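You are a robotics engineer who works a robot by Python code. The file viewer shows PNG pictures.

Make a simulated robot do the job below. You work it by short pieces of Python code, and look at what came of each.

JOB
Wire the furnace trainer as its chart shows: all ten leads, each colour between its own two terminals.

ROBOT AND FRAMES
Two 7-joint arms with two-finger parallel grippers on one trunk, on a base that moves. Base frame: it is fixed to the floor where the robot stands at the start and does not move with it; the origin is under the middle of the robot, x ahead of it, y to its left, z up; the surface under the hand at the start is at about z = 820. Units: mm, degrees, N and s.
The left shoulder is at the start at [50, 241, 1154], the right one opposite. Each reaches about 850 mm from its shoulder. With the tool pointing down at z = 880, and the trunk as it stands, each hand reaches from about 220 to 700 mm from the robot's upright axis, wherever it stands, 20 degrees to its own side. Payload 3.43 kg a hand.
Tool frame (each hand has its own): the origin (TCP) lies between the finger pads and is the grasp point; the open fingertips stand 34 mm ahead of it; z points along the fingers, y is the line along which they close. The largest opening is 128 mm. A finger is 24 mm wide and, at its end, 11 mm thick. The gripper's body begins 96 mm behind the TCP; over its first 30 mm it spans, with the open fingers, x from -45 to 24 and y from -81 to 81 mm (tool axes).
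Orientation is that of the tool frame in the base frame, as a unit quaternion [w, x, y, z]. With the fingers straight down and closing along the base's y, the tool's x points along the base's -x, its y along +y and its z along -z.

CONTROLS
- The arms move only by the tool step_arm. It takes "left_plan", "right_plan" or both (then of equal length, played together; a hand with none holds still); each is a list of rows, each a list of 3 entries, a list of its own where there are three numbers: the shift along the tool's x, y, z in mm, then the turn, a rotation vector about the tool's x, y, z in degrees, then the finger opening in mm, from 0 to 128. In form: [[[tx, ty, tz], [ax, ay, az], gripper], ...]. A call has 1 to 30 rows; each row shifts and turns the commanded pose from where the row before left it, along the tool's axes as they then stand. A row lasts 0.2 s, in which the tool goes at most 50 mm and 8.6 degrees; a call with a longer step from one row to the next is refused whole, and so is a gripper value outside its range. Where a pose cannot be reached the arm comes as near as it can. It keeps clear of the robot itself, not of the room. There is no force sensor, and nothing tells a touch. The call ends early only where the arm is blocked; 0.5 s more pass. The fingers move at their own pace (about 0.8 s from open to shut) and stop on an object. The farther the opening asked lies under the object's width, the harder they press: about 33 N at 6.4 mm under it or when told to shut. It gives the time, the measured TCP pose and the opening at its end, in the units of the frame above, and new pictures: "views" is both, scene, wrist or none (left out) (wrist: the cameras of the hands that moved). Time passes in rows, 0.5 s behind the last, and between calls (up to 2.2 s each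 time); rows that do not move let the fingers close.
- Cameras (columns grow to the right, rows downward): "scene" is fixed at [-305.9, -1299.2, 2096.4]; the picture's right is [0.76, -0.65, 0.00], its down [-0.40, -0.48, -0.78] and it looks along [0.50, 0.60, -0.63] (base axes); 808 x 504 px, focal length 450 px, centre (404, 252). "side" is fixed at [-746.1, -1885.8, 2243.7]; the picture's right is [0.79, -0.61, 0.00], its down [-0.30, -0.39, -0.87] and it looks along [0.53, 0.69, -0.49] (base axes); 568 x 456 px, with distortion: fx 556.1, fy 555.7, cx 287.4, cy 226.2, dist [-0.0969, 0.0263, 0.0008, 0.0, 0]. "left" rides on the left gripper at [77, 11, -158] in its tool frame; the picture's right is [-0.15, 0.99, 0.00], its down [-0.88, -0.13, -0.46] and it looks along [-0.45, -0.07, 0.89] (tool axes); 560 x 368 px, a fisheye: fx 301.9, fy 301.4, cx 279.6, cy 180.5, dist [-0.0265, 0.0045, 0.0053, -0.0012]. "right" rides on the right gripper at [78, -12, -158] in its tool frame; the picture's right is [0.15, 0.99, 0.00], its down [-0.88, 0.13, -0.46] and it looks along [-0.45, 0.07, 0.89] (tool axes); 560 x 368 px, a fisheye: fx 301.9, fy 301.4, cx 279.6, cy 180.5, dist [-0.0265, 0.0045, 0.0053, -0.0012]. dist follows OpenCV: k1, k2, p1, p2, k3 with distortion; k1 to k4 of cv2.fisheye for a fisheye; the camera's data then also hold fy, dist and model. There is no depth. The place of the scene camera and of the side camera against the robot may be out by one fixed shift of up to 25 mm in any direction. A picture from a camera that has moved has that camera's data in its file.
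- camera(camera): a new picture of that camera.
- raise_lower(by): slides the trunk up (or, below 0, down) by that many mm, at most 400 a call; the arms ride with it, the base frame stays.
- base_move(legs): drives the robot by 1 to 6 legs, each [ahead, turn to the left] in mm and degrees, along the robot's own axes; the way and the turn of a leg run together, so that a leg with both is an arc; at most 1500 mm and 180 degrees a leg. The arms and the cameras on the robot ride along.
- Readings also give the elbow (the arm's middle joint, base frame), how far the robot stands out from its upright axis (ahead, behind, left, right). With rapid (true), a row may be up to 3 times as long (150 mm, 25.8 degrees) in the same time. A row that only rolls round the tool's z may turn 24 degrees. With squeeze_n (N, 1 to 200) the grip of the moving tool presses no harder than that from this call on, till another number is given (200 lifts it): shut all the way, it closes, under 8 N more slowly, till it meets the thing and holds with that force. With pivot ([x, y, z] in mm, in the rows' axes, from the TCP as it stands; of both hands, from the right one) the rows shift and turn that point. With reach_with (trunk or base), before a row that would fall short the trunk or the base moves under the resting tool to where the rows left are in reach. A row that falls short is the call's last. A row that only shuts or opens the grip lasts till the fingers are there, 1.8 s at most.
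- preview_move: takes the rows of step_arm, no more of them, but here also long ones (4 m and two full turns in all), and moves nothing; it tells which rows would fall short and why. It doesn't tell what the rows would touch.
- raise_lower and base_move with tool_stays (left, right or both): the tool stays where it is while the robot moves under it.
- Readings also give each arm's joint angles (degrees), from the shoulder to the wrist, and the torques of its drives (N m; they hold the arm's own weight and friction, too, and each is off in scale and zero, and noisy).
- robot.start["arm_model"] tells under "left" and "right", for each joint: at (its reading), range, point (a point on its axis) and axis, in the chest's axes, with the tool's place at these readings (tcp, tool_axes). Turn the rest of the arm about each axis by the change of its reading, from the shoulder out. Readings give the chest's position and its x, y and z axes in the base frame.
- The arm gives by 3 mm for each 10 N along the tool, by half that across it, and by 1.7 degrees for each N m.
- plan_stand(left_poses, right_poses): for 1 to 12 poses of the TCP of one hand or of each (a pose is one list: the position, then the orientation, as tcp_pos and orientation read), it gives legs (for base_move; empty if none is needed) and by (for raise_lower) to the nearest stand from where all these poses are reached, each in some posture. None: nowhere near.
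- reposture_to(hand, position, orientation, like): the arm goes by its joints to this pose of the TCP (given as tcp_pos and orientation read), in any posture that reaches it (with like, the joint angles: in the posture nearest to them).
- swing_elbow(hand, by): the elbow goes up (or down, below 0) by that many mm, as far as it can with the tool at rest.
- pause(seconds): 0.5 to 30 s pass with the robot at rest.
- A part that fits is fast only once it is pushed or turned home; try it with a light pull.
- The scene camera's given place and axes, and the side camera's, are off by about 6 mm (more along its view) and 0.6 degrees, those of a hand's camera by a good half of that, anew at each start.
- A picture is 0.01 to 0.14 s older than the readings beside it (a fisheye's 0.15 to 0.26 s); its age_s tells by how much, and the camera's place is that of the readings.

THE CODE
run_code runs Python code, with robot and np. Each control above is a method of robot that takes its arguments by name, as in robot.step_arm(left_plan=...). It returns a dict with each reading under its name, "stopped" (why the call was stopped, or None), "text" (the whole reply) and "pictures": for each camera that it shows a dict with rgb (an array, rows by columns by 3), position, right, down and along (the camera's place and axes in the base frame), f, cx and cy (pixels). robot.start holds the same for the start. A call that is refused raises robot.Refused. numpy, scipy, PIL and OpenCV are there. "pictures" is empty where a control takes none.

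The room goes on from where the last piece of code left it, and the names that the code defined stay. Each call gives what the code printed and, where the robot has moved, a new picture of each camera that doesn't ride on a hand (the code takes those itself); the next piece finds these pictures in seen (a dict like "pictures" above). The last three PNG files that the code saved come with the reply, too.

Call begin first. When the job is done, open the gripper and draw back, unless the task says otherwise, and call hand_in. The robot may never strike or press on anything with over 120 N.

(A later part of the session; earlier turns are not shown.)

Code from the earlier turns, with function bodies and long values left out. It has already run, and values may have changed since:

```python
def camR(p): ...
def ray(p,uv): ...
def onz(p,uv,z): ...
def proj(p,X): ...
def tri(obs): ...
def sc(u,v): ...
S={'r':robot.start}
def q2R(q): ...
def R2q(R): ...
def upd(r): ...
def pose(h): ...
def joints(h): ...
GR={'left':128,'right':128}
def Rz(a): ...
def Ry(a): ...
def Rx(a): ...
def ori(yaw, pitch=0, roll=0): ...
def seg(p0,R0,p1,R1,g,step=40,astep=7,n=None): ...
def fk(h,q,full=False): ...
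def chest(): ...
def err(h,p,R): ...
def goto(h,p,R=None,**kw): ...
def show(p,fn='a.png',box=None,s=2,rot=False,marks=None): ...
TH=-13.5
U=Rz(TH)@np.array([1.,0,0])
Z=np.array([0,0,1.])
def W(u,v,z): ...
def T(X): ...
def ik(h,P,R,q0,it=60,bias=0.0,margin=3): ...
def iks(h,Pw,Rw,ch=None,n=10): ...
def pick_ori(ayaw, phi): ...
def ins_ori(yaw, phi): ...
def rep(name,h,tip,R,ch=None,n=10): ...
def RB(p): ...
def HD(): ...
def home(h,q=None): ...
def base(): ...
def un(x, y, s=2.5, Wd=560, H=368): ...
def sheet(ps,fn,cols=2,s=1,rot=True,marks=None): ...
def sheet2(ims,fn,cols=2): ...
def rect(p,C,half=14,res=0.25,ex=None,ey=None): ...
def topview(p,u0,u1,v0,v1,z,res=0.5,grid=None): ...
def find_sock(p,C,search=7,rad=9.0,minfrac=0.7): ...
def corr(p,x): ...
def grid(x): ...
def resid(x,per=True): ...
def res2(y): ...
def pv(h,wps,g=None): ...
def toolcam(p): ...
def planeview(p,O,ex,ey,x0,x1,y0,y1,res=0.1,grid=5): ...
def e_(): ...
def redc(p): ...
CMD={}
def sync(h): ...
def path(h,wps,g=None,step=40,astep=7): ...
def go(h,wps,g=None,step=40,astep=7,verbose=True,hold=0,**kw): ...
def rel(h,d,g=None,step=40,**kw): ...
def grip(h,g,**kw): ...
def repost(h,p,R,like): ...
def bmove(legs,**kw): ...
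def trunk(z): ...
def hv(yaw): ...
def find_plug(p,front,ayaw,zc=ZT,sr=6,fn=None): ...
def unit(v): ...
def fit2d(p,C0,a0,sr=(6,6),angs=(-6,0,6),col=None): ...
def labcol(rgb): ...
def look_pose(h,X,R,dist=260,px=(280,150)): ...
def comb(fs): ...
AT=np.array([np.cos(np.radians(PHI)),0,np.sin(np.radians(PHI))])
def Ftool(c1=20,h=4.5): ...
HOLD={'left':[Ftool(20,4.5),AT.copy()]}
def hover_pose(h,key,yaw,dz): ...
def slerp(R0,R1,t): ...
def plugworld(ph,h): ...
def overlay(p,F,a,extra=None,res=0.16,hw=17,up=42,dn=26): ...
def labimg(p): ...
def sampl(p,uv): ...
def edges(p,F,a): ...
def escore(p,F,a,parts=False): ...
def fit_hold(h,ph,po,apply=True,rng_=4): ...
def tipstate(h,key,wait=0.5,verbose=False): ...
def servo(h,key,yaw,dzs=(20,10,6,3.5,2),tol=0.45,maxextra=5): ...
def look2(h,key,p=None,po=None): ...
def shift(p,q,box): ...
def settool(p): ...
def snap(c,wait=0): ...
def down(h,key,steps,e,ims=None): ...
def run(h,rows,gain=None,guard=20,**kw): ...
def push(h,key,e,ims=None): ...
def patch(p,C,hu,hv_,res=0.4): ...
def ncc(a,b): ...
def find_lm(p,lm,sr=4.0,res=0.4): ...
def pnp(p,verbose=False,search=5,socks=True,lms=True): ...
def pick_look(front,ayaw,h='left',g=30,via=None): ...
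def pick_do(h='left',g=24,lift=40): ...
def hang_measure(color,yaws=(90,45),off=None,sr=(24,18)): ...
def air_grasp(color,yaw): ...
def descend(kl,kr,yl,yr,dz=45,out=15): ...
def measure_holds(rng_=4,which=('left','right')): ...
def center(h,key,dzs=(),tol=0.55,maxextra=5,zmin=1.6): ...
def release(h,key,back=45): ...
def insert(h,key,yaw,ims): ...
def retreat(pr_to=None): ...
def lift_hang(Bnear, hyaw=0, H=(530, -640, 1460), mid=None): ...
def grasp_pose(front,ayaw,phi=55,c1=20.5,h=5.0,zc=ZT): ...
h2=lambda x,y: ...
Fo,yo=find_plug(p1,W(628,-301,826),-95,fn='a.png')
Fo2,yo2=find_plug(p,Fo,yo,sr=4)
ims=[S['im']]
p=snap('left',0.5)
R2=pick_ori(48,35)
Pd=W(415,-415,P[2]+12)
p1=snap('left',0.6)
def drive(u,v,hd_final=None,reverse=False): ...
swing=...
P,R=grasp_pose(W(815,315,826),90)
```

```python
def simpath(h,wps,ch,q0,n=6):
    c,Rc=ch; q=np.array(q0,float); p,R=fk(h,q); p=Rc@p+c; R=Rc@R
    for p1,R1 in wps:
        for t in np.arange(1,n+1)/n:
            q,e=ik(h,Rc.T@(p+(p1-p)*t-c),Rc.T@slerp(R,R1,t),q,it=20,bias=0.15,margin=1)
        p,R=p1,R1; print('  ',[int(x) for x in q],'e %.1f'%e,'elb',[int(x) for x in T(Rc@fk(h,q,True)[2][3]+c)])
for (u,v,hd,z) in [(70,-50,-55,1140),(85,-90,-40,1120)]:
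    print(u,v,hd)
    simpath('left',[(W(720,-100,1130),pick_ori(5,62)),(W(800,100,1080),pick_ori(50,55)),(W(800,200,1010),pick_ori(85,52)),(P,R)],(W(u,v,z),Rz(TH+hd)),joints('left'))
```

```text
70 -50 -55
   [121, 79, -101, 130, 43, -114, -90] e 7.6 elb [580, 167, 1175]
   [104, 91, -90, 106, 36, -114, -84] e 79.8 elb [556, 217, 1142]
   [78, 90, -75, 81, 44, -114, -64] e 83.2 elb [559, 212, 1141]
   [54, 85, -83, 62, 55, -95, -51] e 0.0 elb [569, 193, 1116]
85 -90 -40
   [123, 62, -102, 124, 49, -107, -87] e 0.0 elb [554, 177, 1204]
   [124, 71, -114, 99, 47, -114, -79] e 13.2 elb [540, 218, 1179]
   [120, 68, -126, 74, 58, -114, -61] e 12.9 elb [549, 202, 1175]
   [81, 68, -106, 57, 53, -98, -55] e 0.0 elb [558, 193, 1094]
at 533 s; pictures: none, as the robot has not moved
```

```python
for (u,v,hd,z) in [(85,-180,-45,1130),(95,-170,-40,1130)]:
    print(u,v,hd)
    Pp,Rp=grasp_pose(W(765,335,826),90)
    simpath('left',[(W(760,-200,1130),pick_ori(-5,65)),(W(850,50,1060),pick_ori(40,60)),(W(810,220,980),pick_ori(80,55)),(P+Z*45,R),(P,R),(Pp,Rp)],(W(u,v,z),Rz(TH+hd)),joints('left'))
```

```text
85 -180 -45
   [113, 77, -94, 127, 39, -95, -100] e 0.0 elb [557, 111, 1162]
   [96, 90, -87, 104, 31, -101, -93] e 0.0 elb [522, 162, 1132]
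   [79, 93, -82, 80, 39, -106, -74] e 0.0 elb [512, 172, 1132]
   [63, 86, -82, 60, 46, -93, -66] e 0.0 elb [534, 147, 1115]
   [55, 82, -80, 55, 48, -88, -62] e 0.0 elb [541, 135, 1099]
   [45, 93, -77, 72, 53, -87, -54] e 0.0 elb [512, 172, 1132]
95 -170 -40
   [113, 67, -96, 123, 40, -95, -96] e 0.0 elb [564, 115, 1183]
   [100, 80, -93, 102, 32, -103, -90] e 0.0 elb [534, 171, 1141]
   [86, 85, -89, 80, 38, -109, -72] e 0.0 elb [521, 188, 1127]
   [72, 79, -88, 61, 44, -97, -65] e 0.0 elb [537, 166, 1107]
   [64, 76, -85, 57, 45, -92, -61] e 0.0 elb [543, 155, 1090]
   [56, 87, -82, 73, 48, -94, -54] e 0.0 elb [510, 198, 1112]
at 533 s; pictures: none, as the robot has not moved
```

```python
drive(82,-180,-45)
trunk(1135)
print(T(pose('left')[0]),T(pose('right')[0]),T(S['r']['right_elbow']))
swing=[(W(760,-200,1130),pick_ori(-5,65)),(W(850,50,1060),pick_ori(40,60)),(W(810,215,975),pick_ori(80,55))]
r=pv('left',swing+[(P+Z*45,R),(P,R)])
assert 'every row' in r['text']
go('left',swing,g=70,step=35)
p=snap('left',0.6); show(p,'a.png',s=1.5)
topview(p,700,870,230,480,826,0.3,20).save('b.png')
```

```text
base None [ 56.19  72.21 -84.6 ]
base None [  81.5  -160.41  -84.3 ]
base None [  82.03 -178.89  -84.1 ]
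base None [  83.28 -175.1   -46.2 ]
trunk None [40.7, -192.2, 1136.8]
[ 604.56 -392.62 1134.7 ] [ 281.46 -610.77 1136.5 ] [-110.95 -688.01 1140.8 ]
preview left every row is in reach
left at [812.2 213.9 976. ] err [ 2.2 -1.1  1. ] 0.11 grip 70.3 q [95, 93, -98, 80, 38, -106, -73] elb [514, 165, 1126]
at 547 s; pictures: scene, side, a.png, b.png
```

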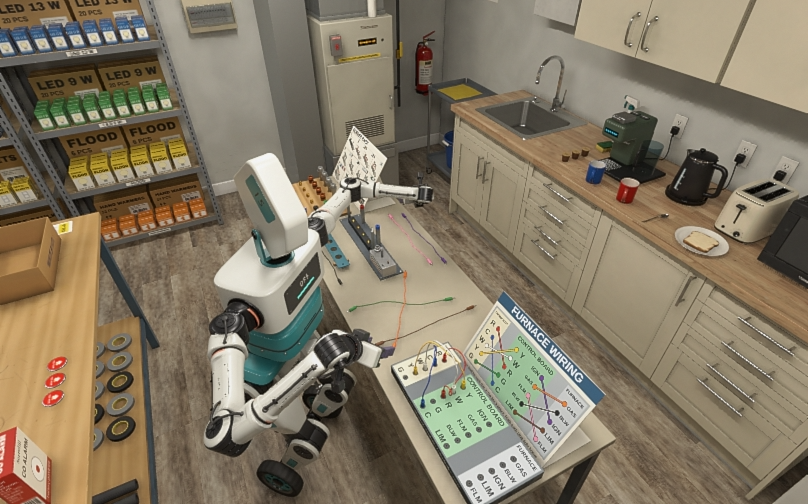

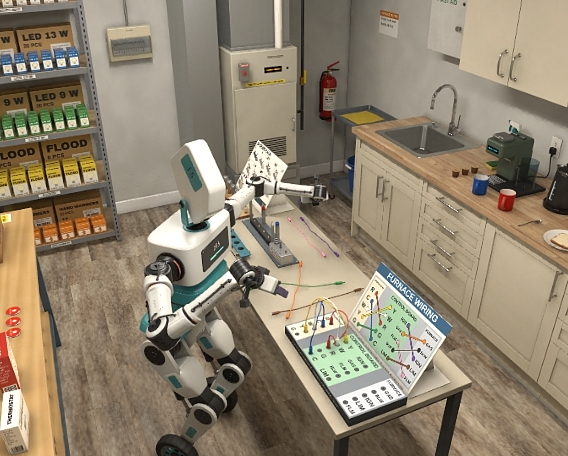

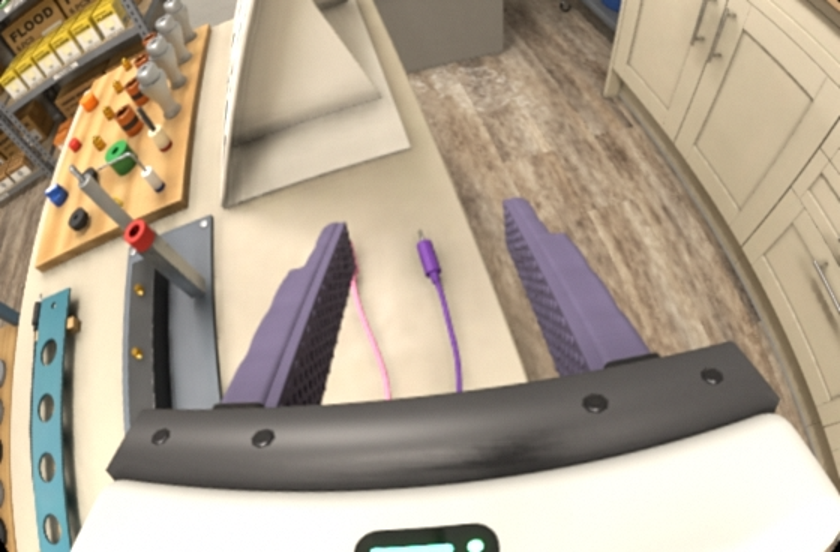

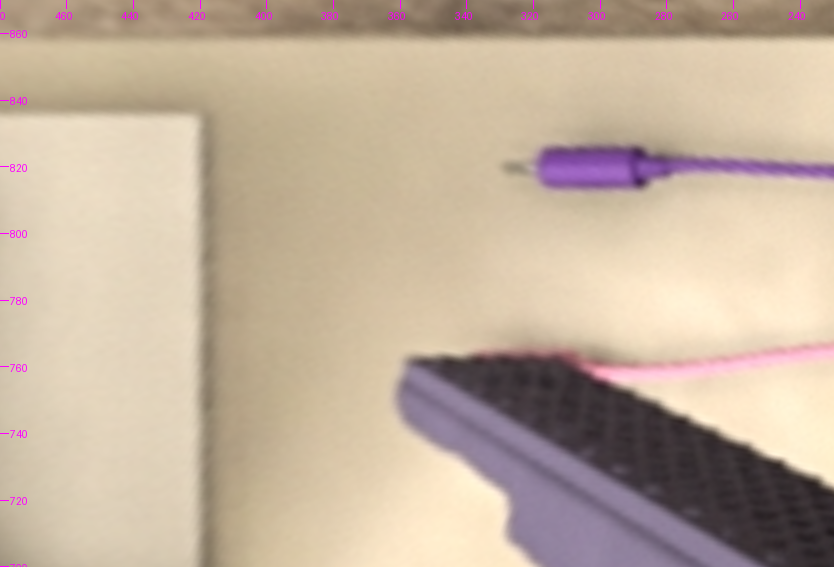

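```python
def pick_look(front,ayaw,h='left',g=30,via=None,top=110):
    P,R=grasp_pose(front,ayaw)
    wp=(via or [])+([(P+Z*top-hv(ayaw)*40,R)] if top else [])+[(P+Z*45,R)]
    go(h,wp,g=g,step=35)
    p=snap(h,0.6); F,yaw=find_plug(p,front,ayaw); S['pk']=(F,yaw); S['pkim']=[S['im']]
    return p
def pick_do(h='left',g=24,lift=40):
    F,yaw=S['pk']; P,R=grasp_pose(F,yaw)
    goto(h,P+Z*25,R,g=g,verbose=False); goto(h,P+Z*13,R,step=8,verbose=False)
    p=snap(h,0.6); F2,yaw2=find_plug(p,F,yaw,sr=3); S['pkim'].append(S['im'])
    if np.linalg.norm(F2-F)>4 or abs(yaw2-yaw)>6: sheet2(S['pkim'],'a.png',4); raise RuntimeError('plug estimate jumped')
    P2,_=grasp_pose(F2,yaw); d=P2-p['tcp']; d[2]=P[2]-CMD[h][0][2]
    rel(h,d,step=5)
    p=snap(h,0.5); zz=0.5*(p['tcp'][2]+pose(h)[0][2])-P[2]; print('height off %.1f'%zz)
    if zz>3: raise RuntimeError('hand too high')
    if zz>1.3: rel(h,-Z*1.2,step=2,verbose=False)
    grip(h,0); w=S['r'][h+'_grip_width']
    if not 9.5<w<13: raise RuntimeError('grip width %.1f'%w)
    rel(h,Z*lift-hv(yaw)*10,step=15,verbose=False)
    HOLD[h]=[Ftool(20.5,5.0),AT.copy()]
    p=snap(h,0.5); S['pkim'].append(overlay(p,*plugworld(p,h),res=0.2,hw=20,up=38,dn=22))
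    sheet2(S['pkim'],'a.png',4)
p=pick_look(W(820,315,826),90,top=0)
pick_do(g=26)
lift=[(W(815,200,990),pick_ori(70,60)),(W(815,100,1100),pick_ori(42,66)),(W(800,-10,1190),pick_ori(10,72)),(W(770,-110,1280),pick_ori(-12,78)),(W(700,-260,1380),pick_ori(-25,82)),(W(570,-440,1410),pick_ori(-40,82))]
pv('left',lift)
```

```text
left at [822.7 275.6 897. ] err [2.7 2.1 1.7] 0.23 grip 30.2 q [84, 86, -106, 57, 49, -91, -65] elb [538, 139, 1123]
plug front [820.2 318.  826. ] yaw 90.3 score 5.47
plug front [820.3 317.1 826. ] yaw 89.6 score 5.63
left at [820.6 276.6 849.1] err [-0.4  0.9 -1.2] 0.26 grip 26.3 q [77, 82, -109, 53, 56, -84, -61] elb [552, 122, 1115]
height off -1.0
left grip 11.2
preview left every row is in reach
at 555 s; pictures: scene, side, a.png
```

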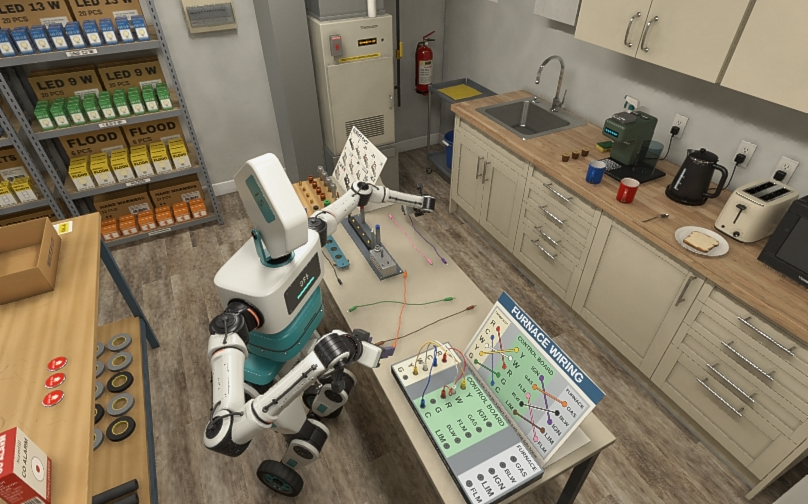

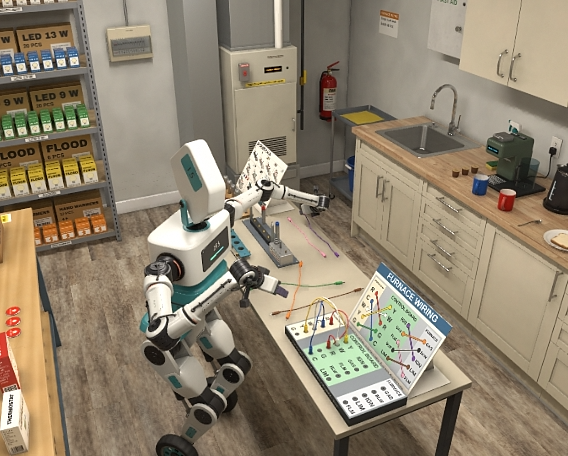

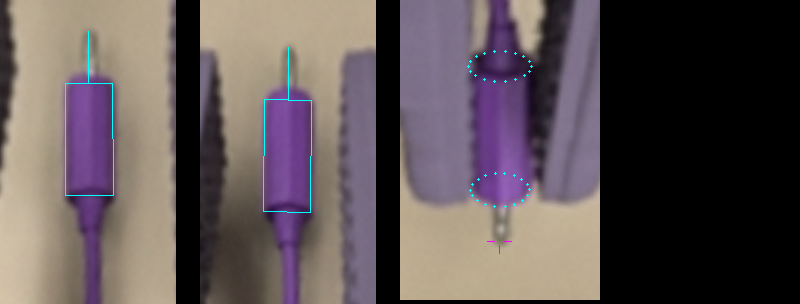

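```python
go('left',lift,step=22)
trunk(1222)
show(snap('side'),'b.png',box=(150,100,450,400),s=2.5)
drive(0,-720,0)
```

```text
left at [ 572.6 -440.3 1410. ] err [ 2.6 -0.3  0. ] 0.22 grip 11.2 q [124, 34, -67, 103, 48, -96, -118] elb [561, -93, 1285]
trunk None [40.1, -192.4, 1220.4]
base None [  83.33 -180.02  -98.9 ]
base None [   5.44 -651.94  -99.3 ]
base None [  -4.42 -720.54  -99.3 ]
base None [  -2.6  -717.84   -2.2 ]
at 588 s; pictures: scene, side, b.png
```

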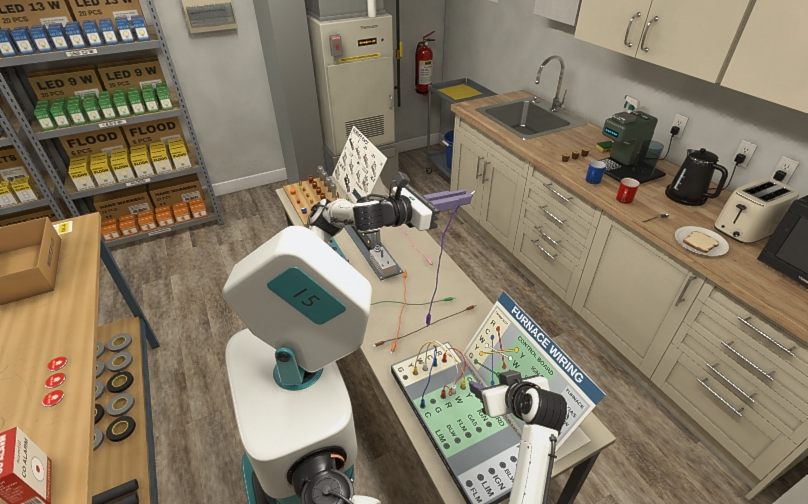

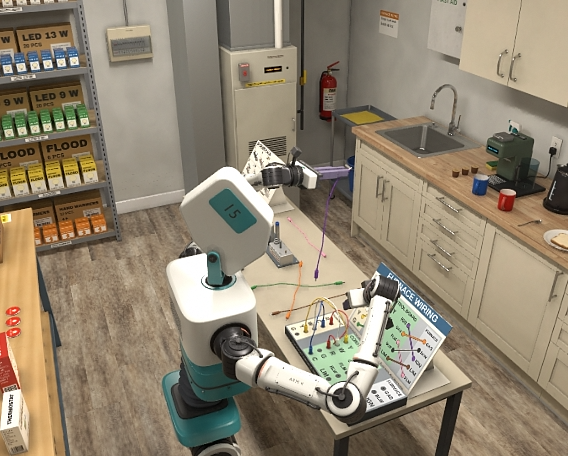

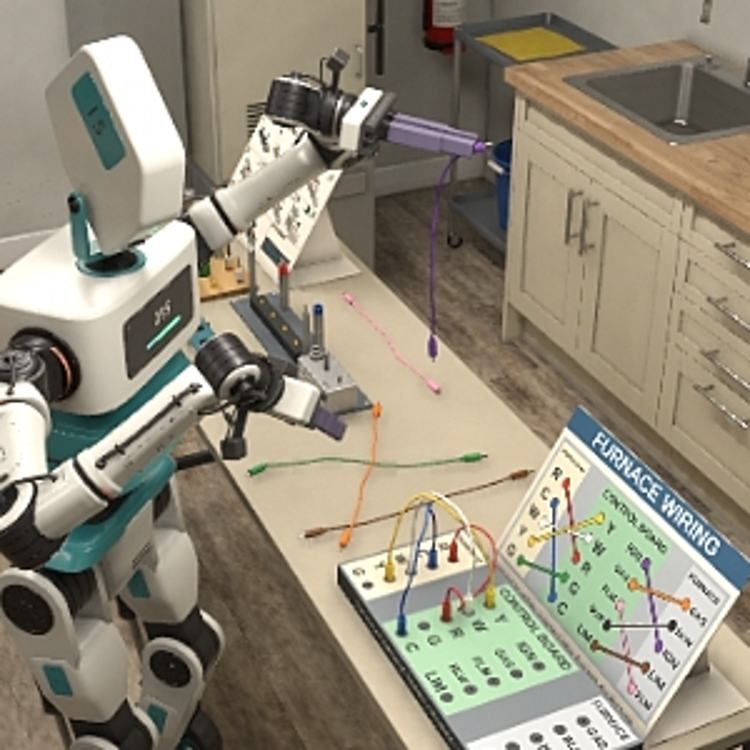

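```python
trunk(1182)
goto('right',W(460,-1000,1130),ori(TH+85,25),g=110)
p=pnp(snap('right',0.6),True,search=7)
r=pv('left',[(W(530,-860,1460),pick_ori(-35,82))])
goto('left',W(530,-860,1460),pick_ori(-35,82),step=18)
upd(robot.pause(seconds=3))
S['hoff']=np.array([-24,3,-372.])
C,a,e=hang_measure('purple',yaws=(45,90))
```

```text
trunk None [-172.7, -698.4, 1183.7]
right at [  459.  -1002.9  1130.3] err [-1.  -2.8  0.3] 0.18 grip 110.1 q [90, 56, -60, 88, 110, -103, -46] elb [215, -1216, 1194]
preview left every row is in reach
left at [ 531.  -859.2 1458. ] err [ 1.   0.9 -2. ] 0.19 grip 11.2 q [116, 6, -63, 82, 52, -65, -128] elb [327, -473, 1331]
3 [ 515.8 -846.1 1078.1] [ 0.04 -0.04 -1.  ] 2.9
0 [ 507.4 -843.7 1081.9] [ 0.02  0.   -1.  ] 3.0
B [ 508.05 -854.31 1086.37] [ 0.02 -0.06 -1.  ] [array([0.2, 1.7]), array([ 0.5, -1.6])] off [ -21.42   -8.6  -372.63]
at 607 s; pictures: scene, side, a.png
```

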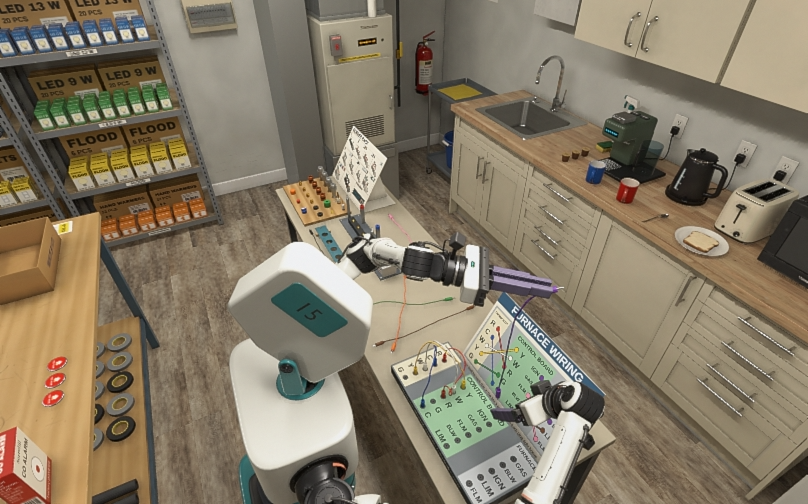

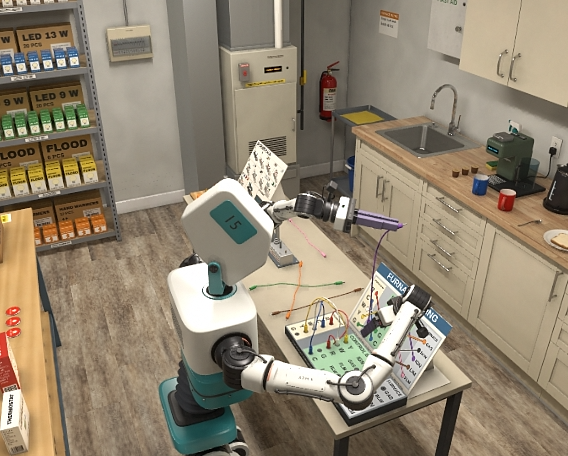

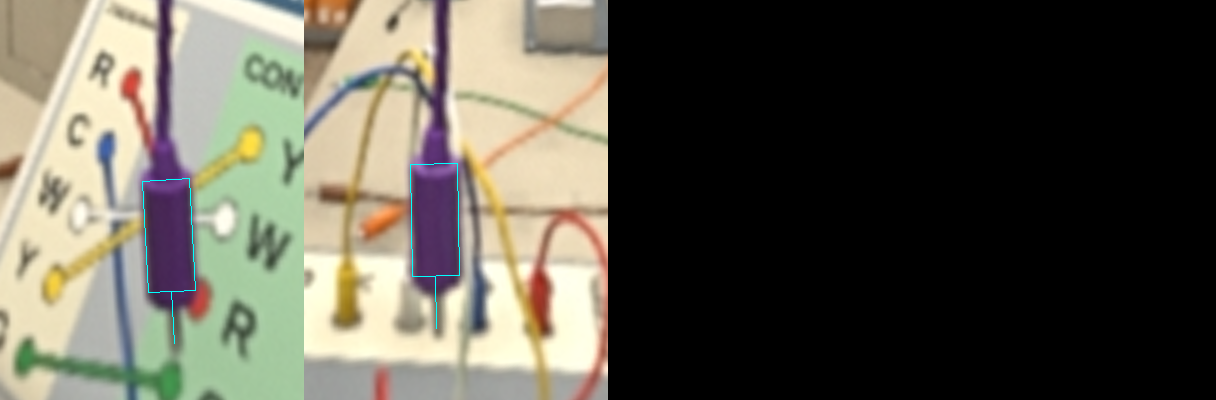

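```python
S['hoff']=S['hoff_last']
C,a,e=hang_measure('purple',yaws=(90,45),sr=(10,10))
air_grasp('purple',75)
def go2(wl,wr,step=25,astep=6,verbose=True):
    pl_,Rl_=CMD['left']; pr_,Rr_=CMD['right']; L=[];Rr=[]
    for (p1,R1),(p2,R2) in zip(wl,wr):
        n=max(len(seg(pl_,Rl_,p1,R1,0,step,astep)),len(seg(pr_,Rr_,p2,R2,0,step,astep)))
        L+=seg(pl_,Rl_,p1,R1,GR['left'],n=n); Rr+=seg(pr_,Rr_,p2,R2,GR['right'],n=n); pl_,Rl_,pr_,Rr_=p1,R1,p2,R2
    for i in range(0,len(L),30):
        r=upd(robot.step_arm(left_plan=L[i:i+30],right_plan=Rr[i:i+30],views='none'))
        if r['stopped'] or 'short' in r['text']:
            print(r['text']); [sync(h) for h in GR]; raise RuntimeError('dual move stopped')
    for h,(p,R) in (('left',(pl_,Rl_)),('right',(pr_,Rr_))):
        d,a=err(h,p,R); CMD[h]=(p+0.25*d,R)
        if verbose: print(h,'at',np.round(T(pose(h)[0]),1),'err',np.round(T(d),1),a,'q',[int(x) for x in joints(h)],'elb',[int(x) for x in T(S['r'][h+'_elbow'])])
        if np.linalg.norm(d)>12 or a>4: sync(h); raise RuntimeError('dual move short')
def descendR(kl,kr,yl,yr,dz=45,out=15,dry=False):
    PL,RL=hover_pose('left',kl,yl,dz); PR,RR=hover_pose('right',kr,yr,dz); PL=PL-hv(yl)*out; PR=PR-hv(yr)*out
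    p0,R0=CMD['left']; pr0,Rr0=CMD['right']; Rmid=ins_ori(-75,50); tl=T(PL); tr=T(PR)
    um=max(tl[0],470)
    wl=[(W(um,-815,1370),slerp(R0,Rmid,0.25)),(W(um,-785,1230),slerp(R0,Rmid,0.7)),(W(um,-780,1140),Rmid),(W(tl[0],tl[1],1100),RL),(PL+Z*40,RL),(PL,RL)]
    wr=[(W(500,-930,pr0[2]),Rr0),(W(tr[0],-965,pr0[2]-10),RR),(W(tr[0],-975,1070),RR),(W(tr[0],-970,1050),RR),(PR+Z*35,RR),(PR,RR)]
    r1=pv('left',wl); r2=pv('right',wr)
    if dry or 'every row' not in r1['text'] or 'every row' not in r2['text']: raise RuntimeError('not in reach')
    go2(wl,wr)
descendR('R0','F2',-25,92)
measure_holds()
```

```text
1 [ 510.2 -854.1 1087.8] [ 0.03  0.   -1.  ] 2.7
2 [ 505.7 -852.3 1087.6] [ 0.03 -0.02 -1.  ] 2.4
B [ 509.71 -847.43 1084.1 ] [ 0.03 -0.01 -1.  ] [array([ 0., -0.]), array([0., 0.])] off [ -24.02   -2.01 -374.9 ]
seen shift [-0.21  0.03 -0.54] tcp off [ 2.38  1.41 -1.45] score 3.5
right grip 10.8
preview left every row is in reach
preview right every row is in reach
left at [ 498.7 -793.6  956.7] err [-3.6  0.7 -1.1] 0.27 q [64, 10, -69, 102, 37, -89, 55] elb [333, -451, 1060]
right at [ 470.1 -960.1  958. ] err [ 2.1  1.  -0.3] 0.42 q [65, 57, -63, 90, 108, -80, -65] elb [199, -1217, 1120]
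pnp left 9 28 [ 0.42  0.12 -0.1  -0.08 -0.09 -0.06] rms 0.10
pnp right 8 13 [-0.27  0.61  1.12  0.13 -0.05  0.04] rms 0.09
left c1 19.2 h 5.7 y -0.3 tilt -0.6 0.6 dx [ 0.7 -0.3 -1.3 -0.6  0.6  0.2] [6.7, 5.5, 3.4, 5.1, 3.6] [5.5, 2.8, 5.7, 5.1, 4.5]
right c1 20.6 h 7.3 y 1.4 tilt -0.9 0.8 dx [-1.7  0.4 -0.4 -0.9  0.8  0.3] [6.0, 4.6, 2.7, 3.9, 3.7] [5.5, 3.5, 5.5, 2.7, 2.3]
at 627 s; pictures: scene, side, a.png, b.png
```

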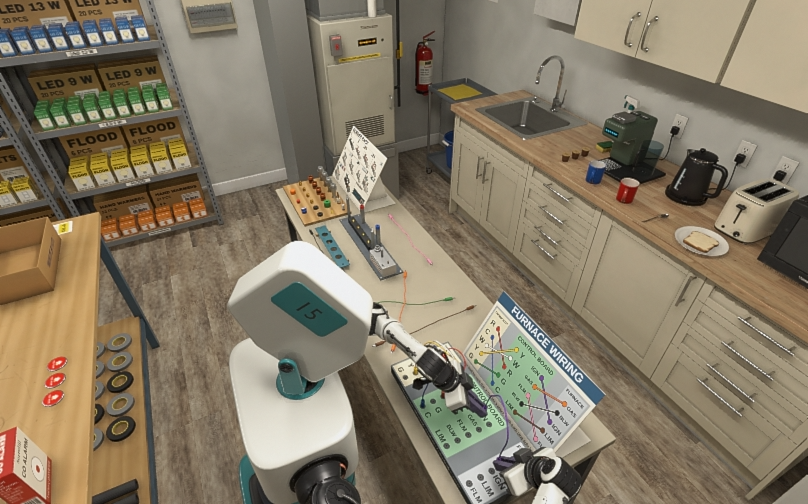

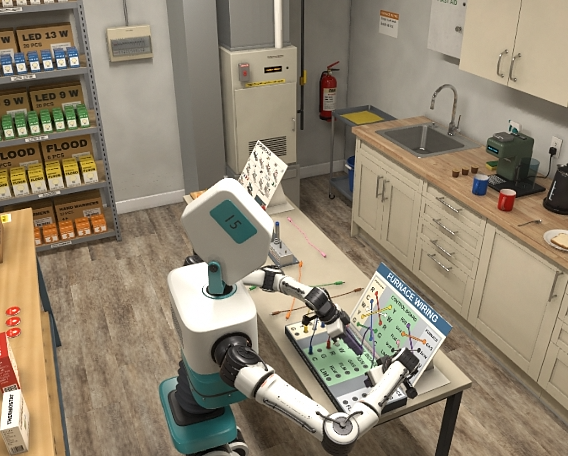

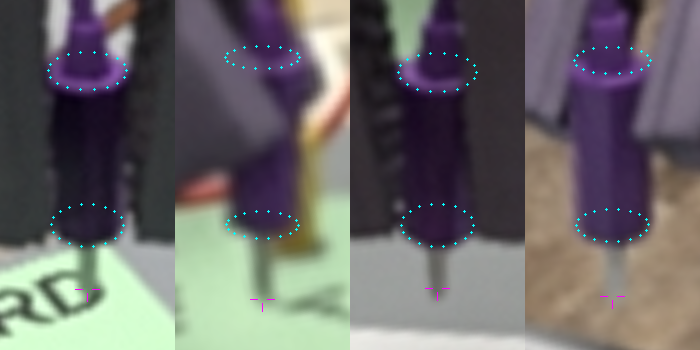

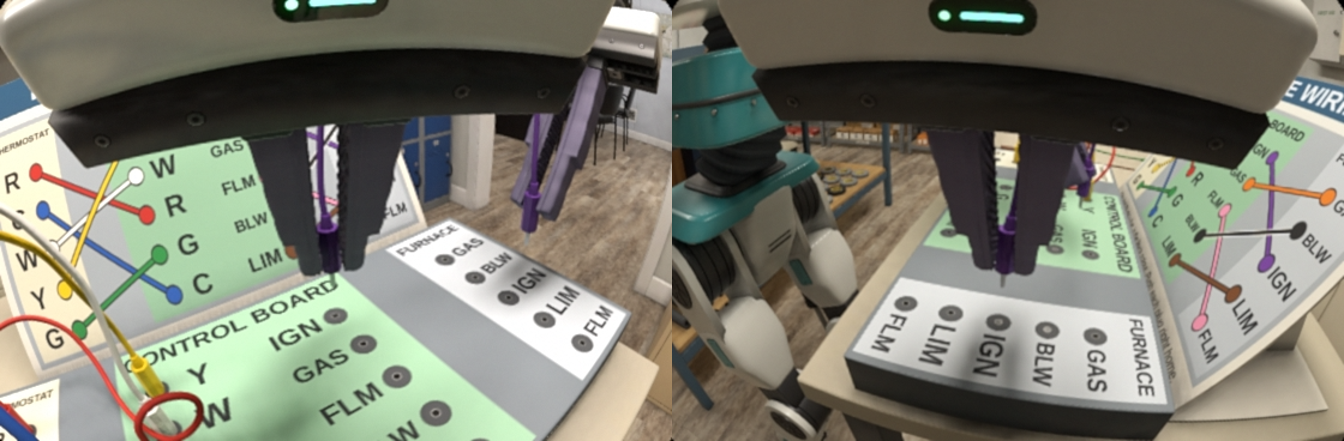

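```python
ims=[]
if insert('left','R0',-25,ims): insert('right','F2',88,ims)
sheet2(ims,'a.png',8)
```

```text
left R0 (-2.3 1.8 15.0) (-0.3 -0.0 8.3) (-0.4 -0.2 6.0) (0.5 -0.8 1.9) (0.1 0.7 0.7) (-0.3 -0.2 1.8) n 34
 cmd -6.0 tip [ 0.5 -0.2 -4.4] n 35 tq1 14.71
 cmd -14.0 tip [ 0.6 -0.3 -9.5] n 32 tq1 11.77
 cmd -21.0 tip [  0.6  -0.3 -14. ] n 33 tq1 10.65
 cmd -24.0 tip [  0.6  -0.3 -14.1] n 32 tq1 7.04
 cmd -15.6 tip [  0.5  -0.3 -14. ] n 32 tq1 15.47
HOME
left grip 20.4
right F2 (1.1 2.4 15.2) (-0.3 -0.2 9.2) (-0.1 -0.3 3.8) (-0.2 -0.2 2.8) n 17
 cmd -6.0 tip [-0.1  0.8 -4.3] n 16 tq1 9.69
 cmd -14.0 tip [ 0.   0.8 -9. ] n 15 tq1 8.62
 cmd -21.0 tip [  0.    0.7 -13.6] n 15 tq1 7.17
 cmd -24.0 tip [  0.1   0.7 -13.6] n 15 tq1 5.65
 cmd -15.1 tip [  0.    0.6 -13.6] n 15 tq1 9.25
HOME
right grip 20.0
at 658 s; pictures: scene, side, a.png
```

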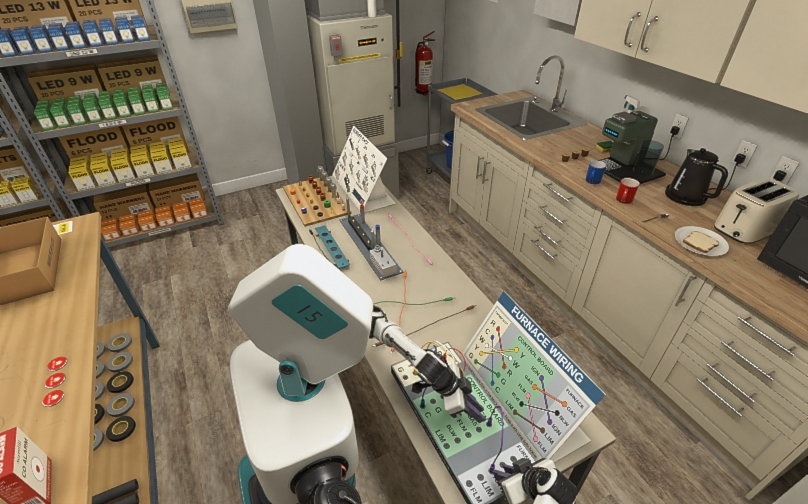

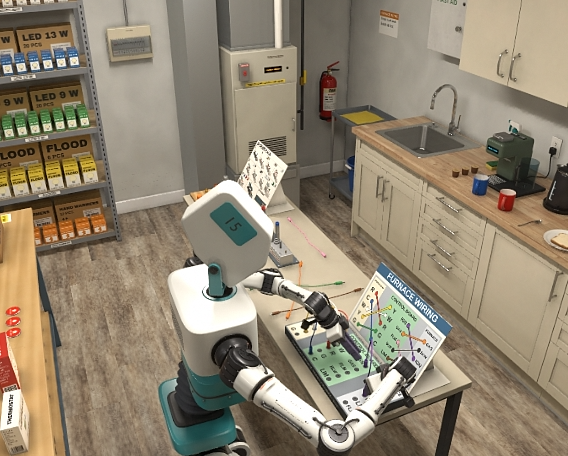

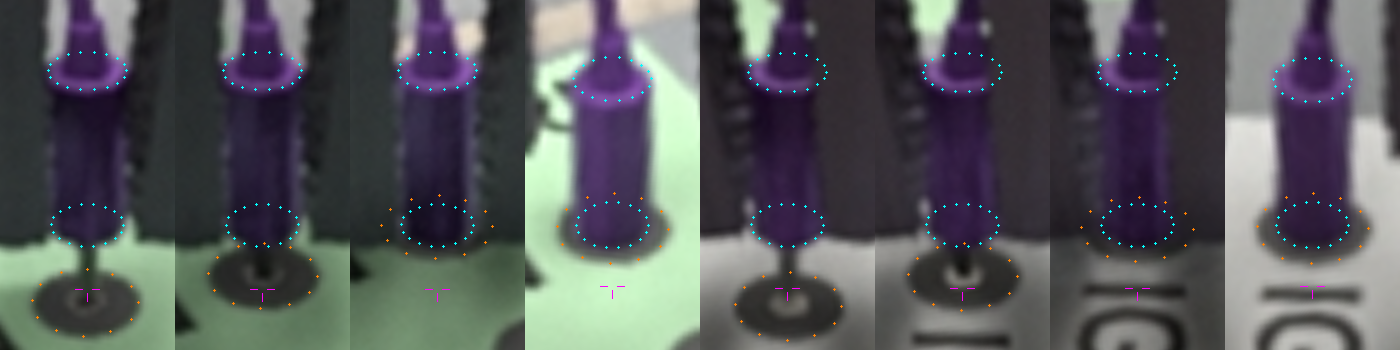

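```python
def retreatR():
    for h in GR: rel(h,-CMD[h][1][:,2]*50+Z*30,step=25,verbose=False)
    t=T(CMD['right'][0]); go('right',[(W(t[0],t[1]-10,1100),None),(W(460,-1000,1150),ori(TH+85,35))],verbose=False); grip('right',110)
    t=T(CMD['left'][0]); go('left',[(W(t[0],t[1],1110),None),(W(500,-680,1140),ins_ori(-70,48)),(W(520,-450,1130),ori(TH-75,45))])
retreatR()
Rm=slerp(CMD['left'][1],pick_ori(10,55),0.6)
P,R=grasp_pose(W(638,-72,826),58)
via=[(W(580,-350,1100),Rm),(W(620,-260,1030),pick_ori(25,55))]
r=pv('left',via+[(P+Z*110-hv(58)*40,R),(P,R)]); assert 'every row' in r['text']
p=pick_look(W(638,-72,826),58,via=via)
show(p,'b.png',s=1.5); S['im'].save('a.png')
```

```text
right grip 109.6
left at [ 518.7 -451.6 1129. ] err [-1.4 -1.6 -1. ] 0.38 grip 20.4 q [66, 56, -31, 85, 107, -96, -43] elb [233, -234, 1126]
preview left every row is in reach
left at [ 615.5 -105.   894.9] err [-0.5  2.1 -0.4] 0.46 grip 30.3 q [55, 56, -63, 67, 18, -66, -95] elb [221, -238, 1083]
plug front [638.2 -71.9 826. ] yaw 59.4 score 5.87
at 673 s; pictures: scene, side, b.png, a.png
```

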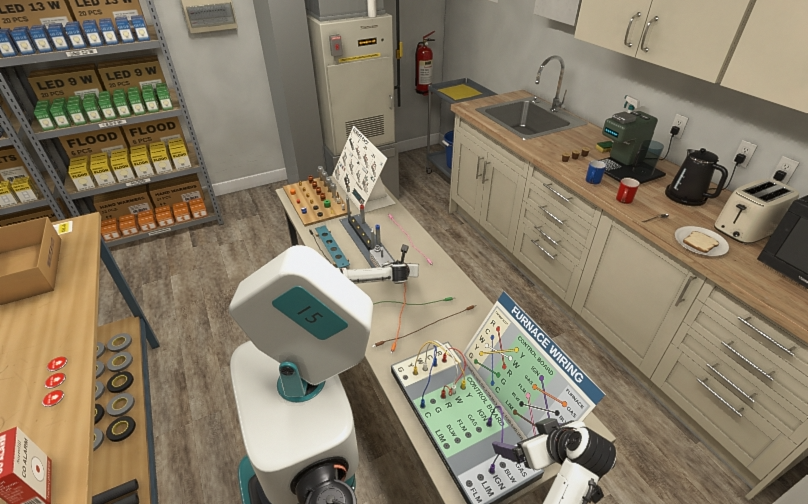

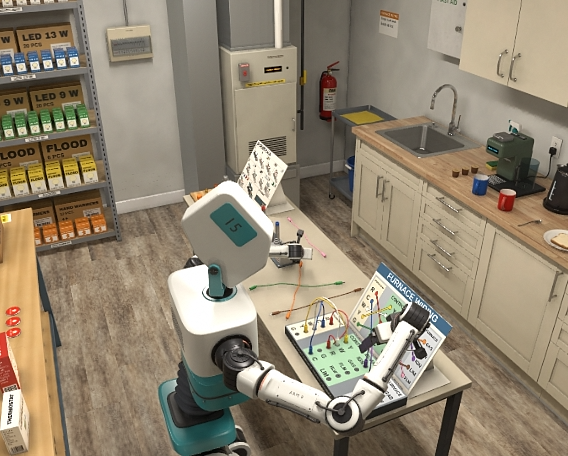

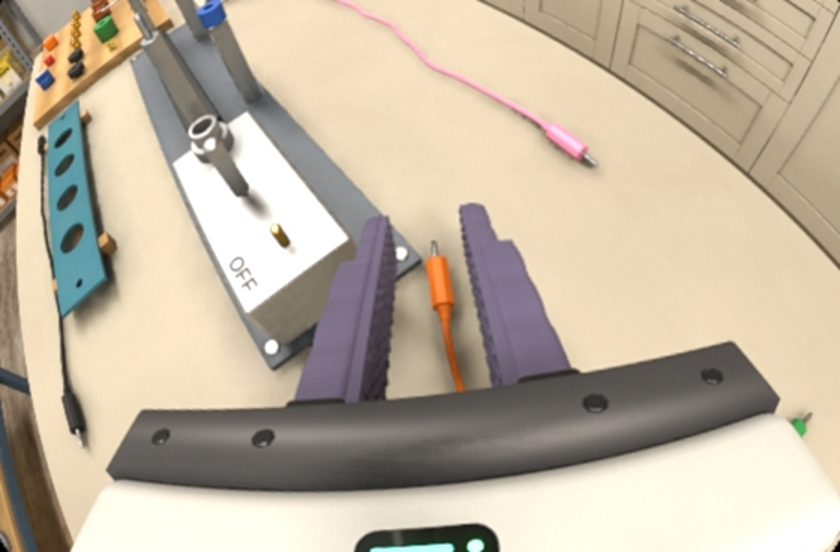

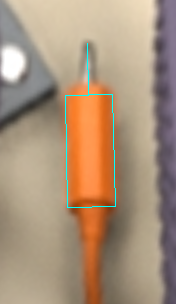

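```python
pick_do(g=20)
def elbow(h,by):
    r=upd(robot.swing_elbow(hand=h,by=float(by))); print('elbow',r['stopped'],T(S['r'][h+'_elbow']),joints(h),err(h,*CMD[h]))
elbow('left',60)
def lift_hangR(Bnear,Rmid_yaw=0):
    p0,R0=CMD['left']; B=W(Bnear[0],Bnear[1],826); d=p0-B; d[2]=0; dirn=unit(d); wp=[]; Rh=pick_ori(Rmid_yaw,82)
    for ang,t in ((30,0.35),(50,0.7),(70,0.95)):
        wp.append((B+dirn*365*np.cos(np.radians(ang))+Z*(20+365*np.sin(np.radians(ang))),slerp(R0,Rh,t)))
        q=T(wp[-1][0]); wp[-1]=(W(max(q[0],520),q[1],q[2]),wp[-1][1])
    q=T(wp[-1][0]); wp.append((W(max(q[0],520),min(q[1],-330),1450),Rh))
    r=pv('left',wp+[(W(530,-860,1460),pick_ori(-35,82))]); assert 'every row' in r['text']
    go('left',wp,step=25); goto('left',W(530,-860,1460),pick_ori(-35,82),step=18)
    upd(robot.pause(seconds=6))
lift_hangR((420,-405))
S['hoff']=np.array([-24,0,-374.])
C,a,e=hang_measure('orange',yaws=(90,45))
sheet2(S['pkim']+S['hims'],'a.png',5)
```

```text
plug front [637.8 -72.6 826. ] yaw 59.8 score 6.12
left at [ 616.8 -109.2  850.9] err [ 0.2 -0.5  0.6] 0.13 grip 20.5 q [53, 52, -64, 61, 15, -63, -90] elb [230, -248, 1068]
height off -0.0
left grip 11.0
elbow None [ 238.31 -237.43 1137.  ] [ 77.1  57.9 -99.7  69.7  30.4 -64.8 -80.2] (array([-0.1, -0.3, -0.2]), 0.09)
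preview left every row is in reach
left at [ 518.2 -333.2 1451.2] err [-1.8 -3.2  1.2] 0.25 grip 11.0 q [121, 70, -63, 103, 67, -73, -147] elb [157, -196, 1247]
left at [ 529.5 -860.1 1457.5] err [-0.5 -0.1 -2.5] 0.16 grip 11.0 q [120, 8, -68, 82, 55, -63, -125] elb [316, -461, 1347]
0 [ 506.4 -846.6 1085.8] [ 0.01  0.   -1.  ] 2.8
3 [ 508.2 -844.5 1082.2] [-0.01  0.01 -1.  ] 3.6
B [ 506.24 -846.58 1084.82] [ 0.01  0.03 -1.  ] [array([ 0.3, -1. ]), array([0.1, 1. ])] off [ -27.09   -2.54 -374.56]
at 704 s; pictures: scene, side, a.png
```

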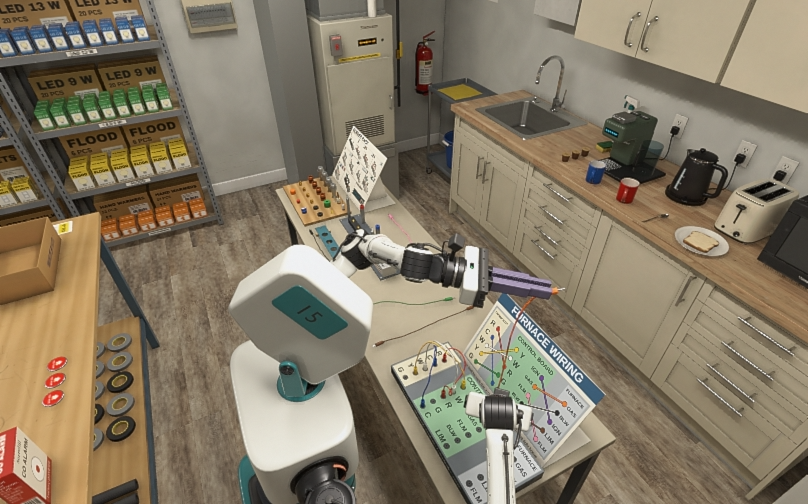

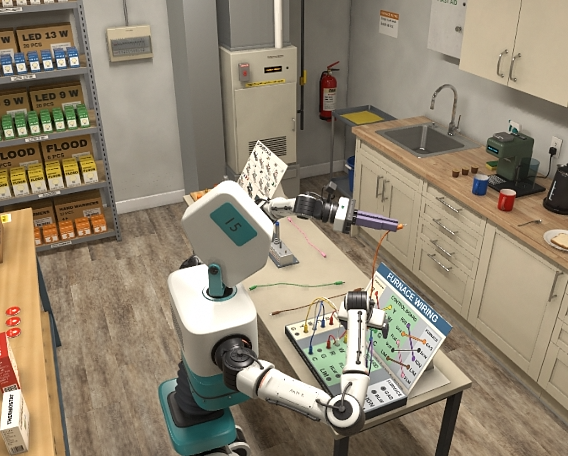

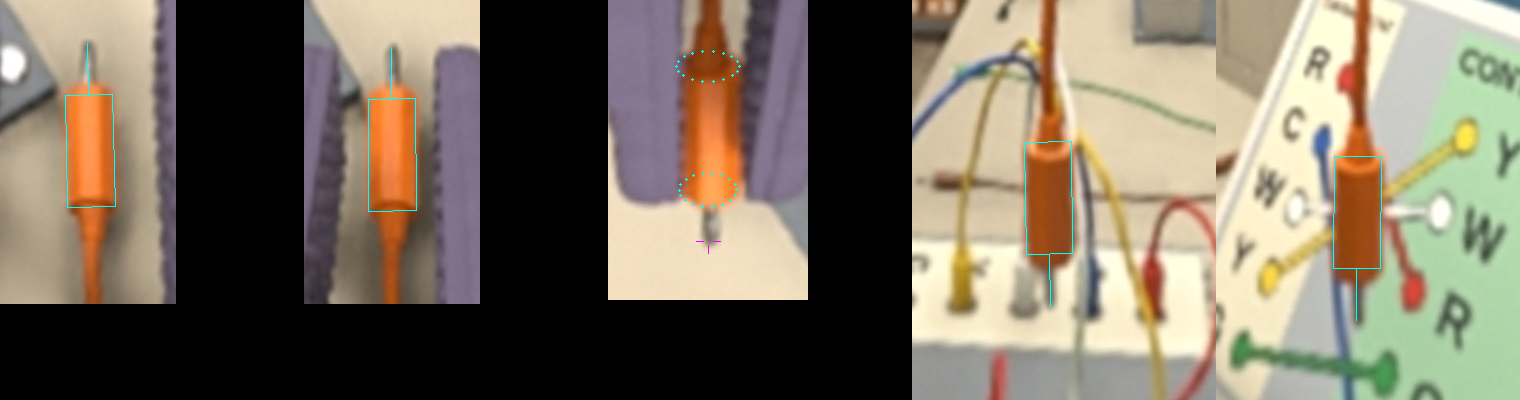

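```python
air_grasp('orange',45)
descendR('R1','F0',-30,76)
measure_holds()
```

```text
seen shift [ 0.01  0.02 -0.8 ] tcp off [-0.45 -0.55 -0.79] score 3.9
right grip 11.5
preview left every row is in reach
preview right every row is in reach
left at [ 472.9 -791.   956.2] err [ 5.   0.3 -1.6] 0.22 q [66, 14, -72, 108, 41, -88, 56] elb [341, -434, 1067]
right at [ 528.1 -960.1  956. ] err [-2.   0.3 -2.3] 0.29 q [67, 52, -62, 84, 102, -75, -51] elb [220, -1204, 1112]
pnp left 8 20 [ 0.5   0.64  0.79  0.1  -0.05  0.03] rms 0.08
pnp right 8 16 [ 0.48  0.17  0.84  0.14 -0.06 -0.1 ] rms 0.11
left c1 20.7 h 3.9 y 0.1 tilt -1.4 0.6 dx [-1.1  0.1  0.2 -1.4  0.6  0.2] [6.3, 6.7, 3.6, 5.2, 5.3] [3.8, 1.2, 3.8, 4.3, 4.1]
right c1 20.4 h 8.5 y 0.9 tilt 0.0 -0.0 dx [-0.5 -0.1 -0.6  0.  -0.   0.2] [5.9, 5.8, 3.7, 3.9, 3.7] [5.0, 3.7, 4.9, 3.3, 2.5]
at 719 s; pictures: scene, side, a.png, b.png
```

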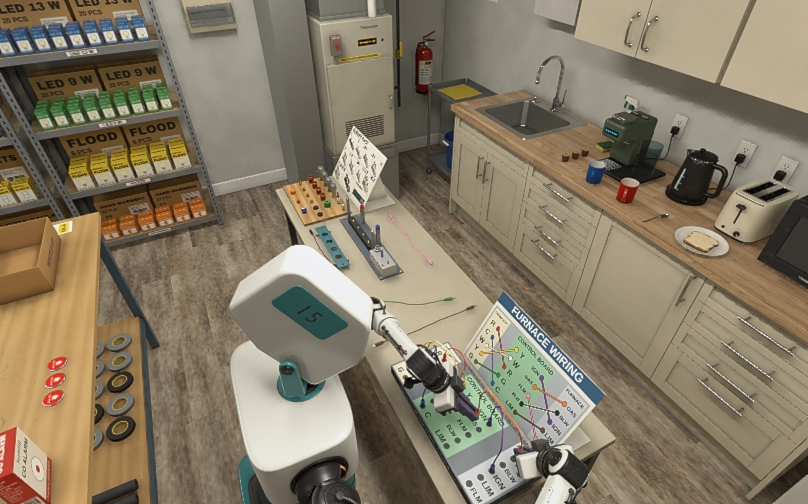

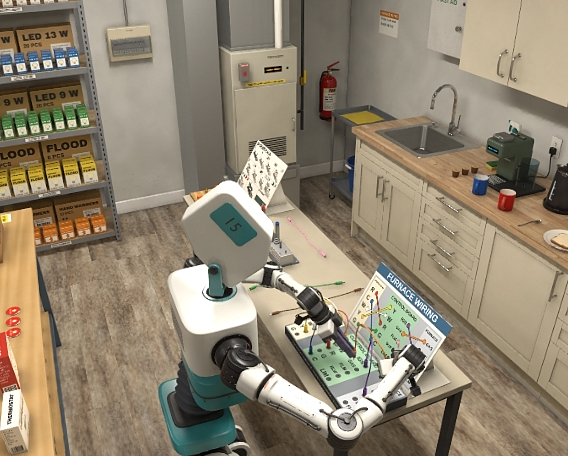

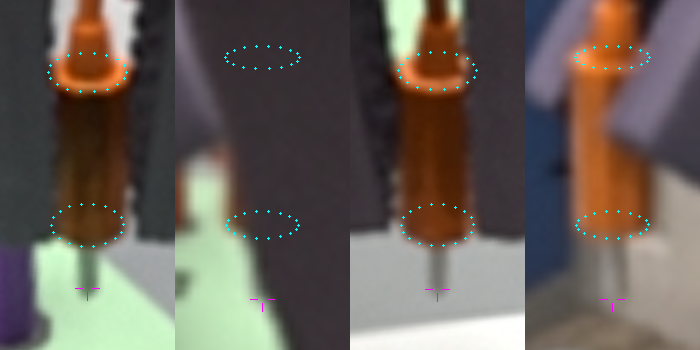

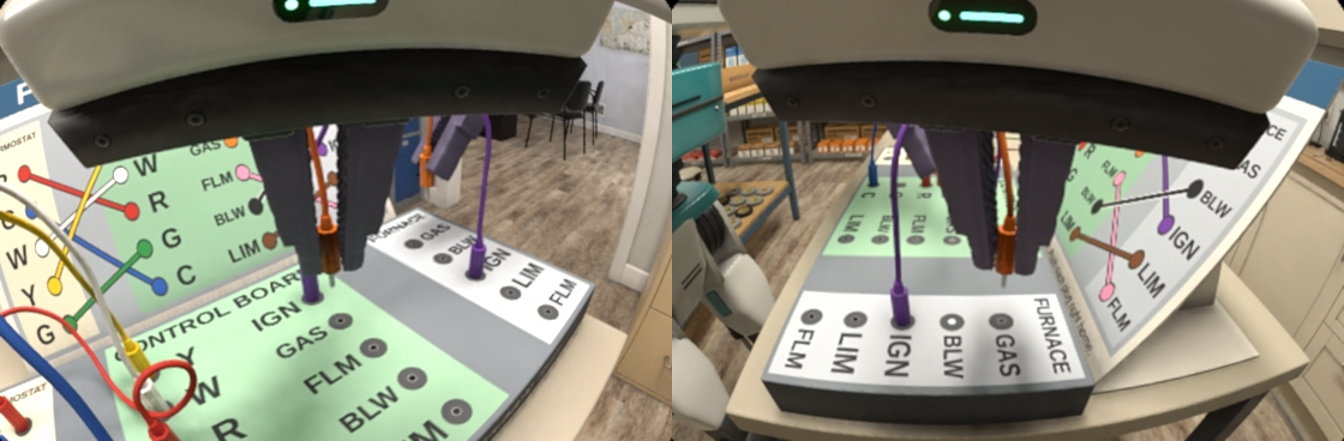

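```python
PR,RR=hover_pose('right','F0',62,45); goto('right',PR-hv(62)*15+U*8,RR,step=15)
HOLD['left']=[Ftool(20.5,5.0),AT.copy()]
measure_holds()
```

```text
right at [ 530.3 -958.1  958.6] err [ 0.5 -0.1  0.9] 0.47 grip 11.5 q [66, 56, -62, 94, 96, -67, -32] elb [205, -1217, 1112]
pnp left 8 21 [ 0.5   0.63  0.87  0.08 -0.05  0.04] rms 0.09
pnp right 7 14 [-0.58  1.2  -0.31  0.02 -0.12 -0.03] rms 0.09
left c1 20.2 h 4.7 y 0.2 tilt -1.3 0.3 dx [-0.3  0.2 -0.3 -1.3  0.3  0.2] [6.3, 6.6, 3.6, 5.1, 5.3] [6.3, 3.4, 5.9, 3.4, 5.1]
right c1 20.3 h 8.7 y 0.9 tilt -0.1 0.1 dx [ 0.1  0.  -0.1 -0.1  0.2  0.1] [5.7, 5.7, 3.6, 3.9, 3.9] [5.5, 3.6, 5.4, 4.1, 2.5]
at 721 s; pictures: scene, side, a.png, b.png
```

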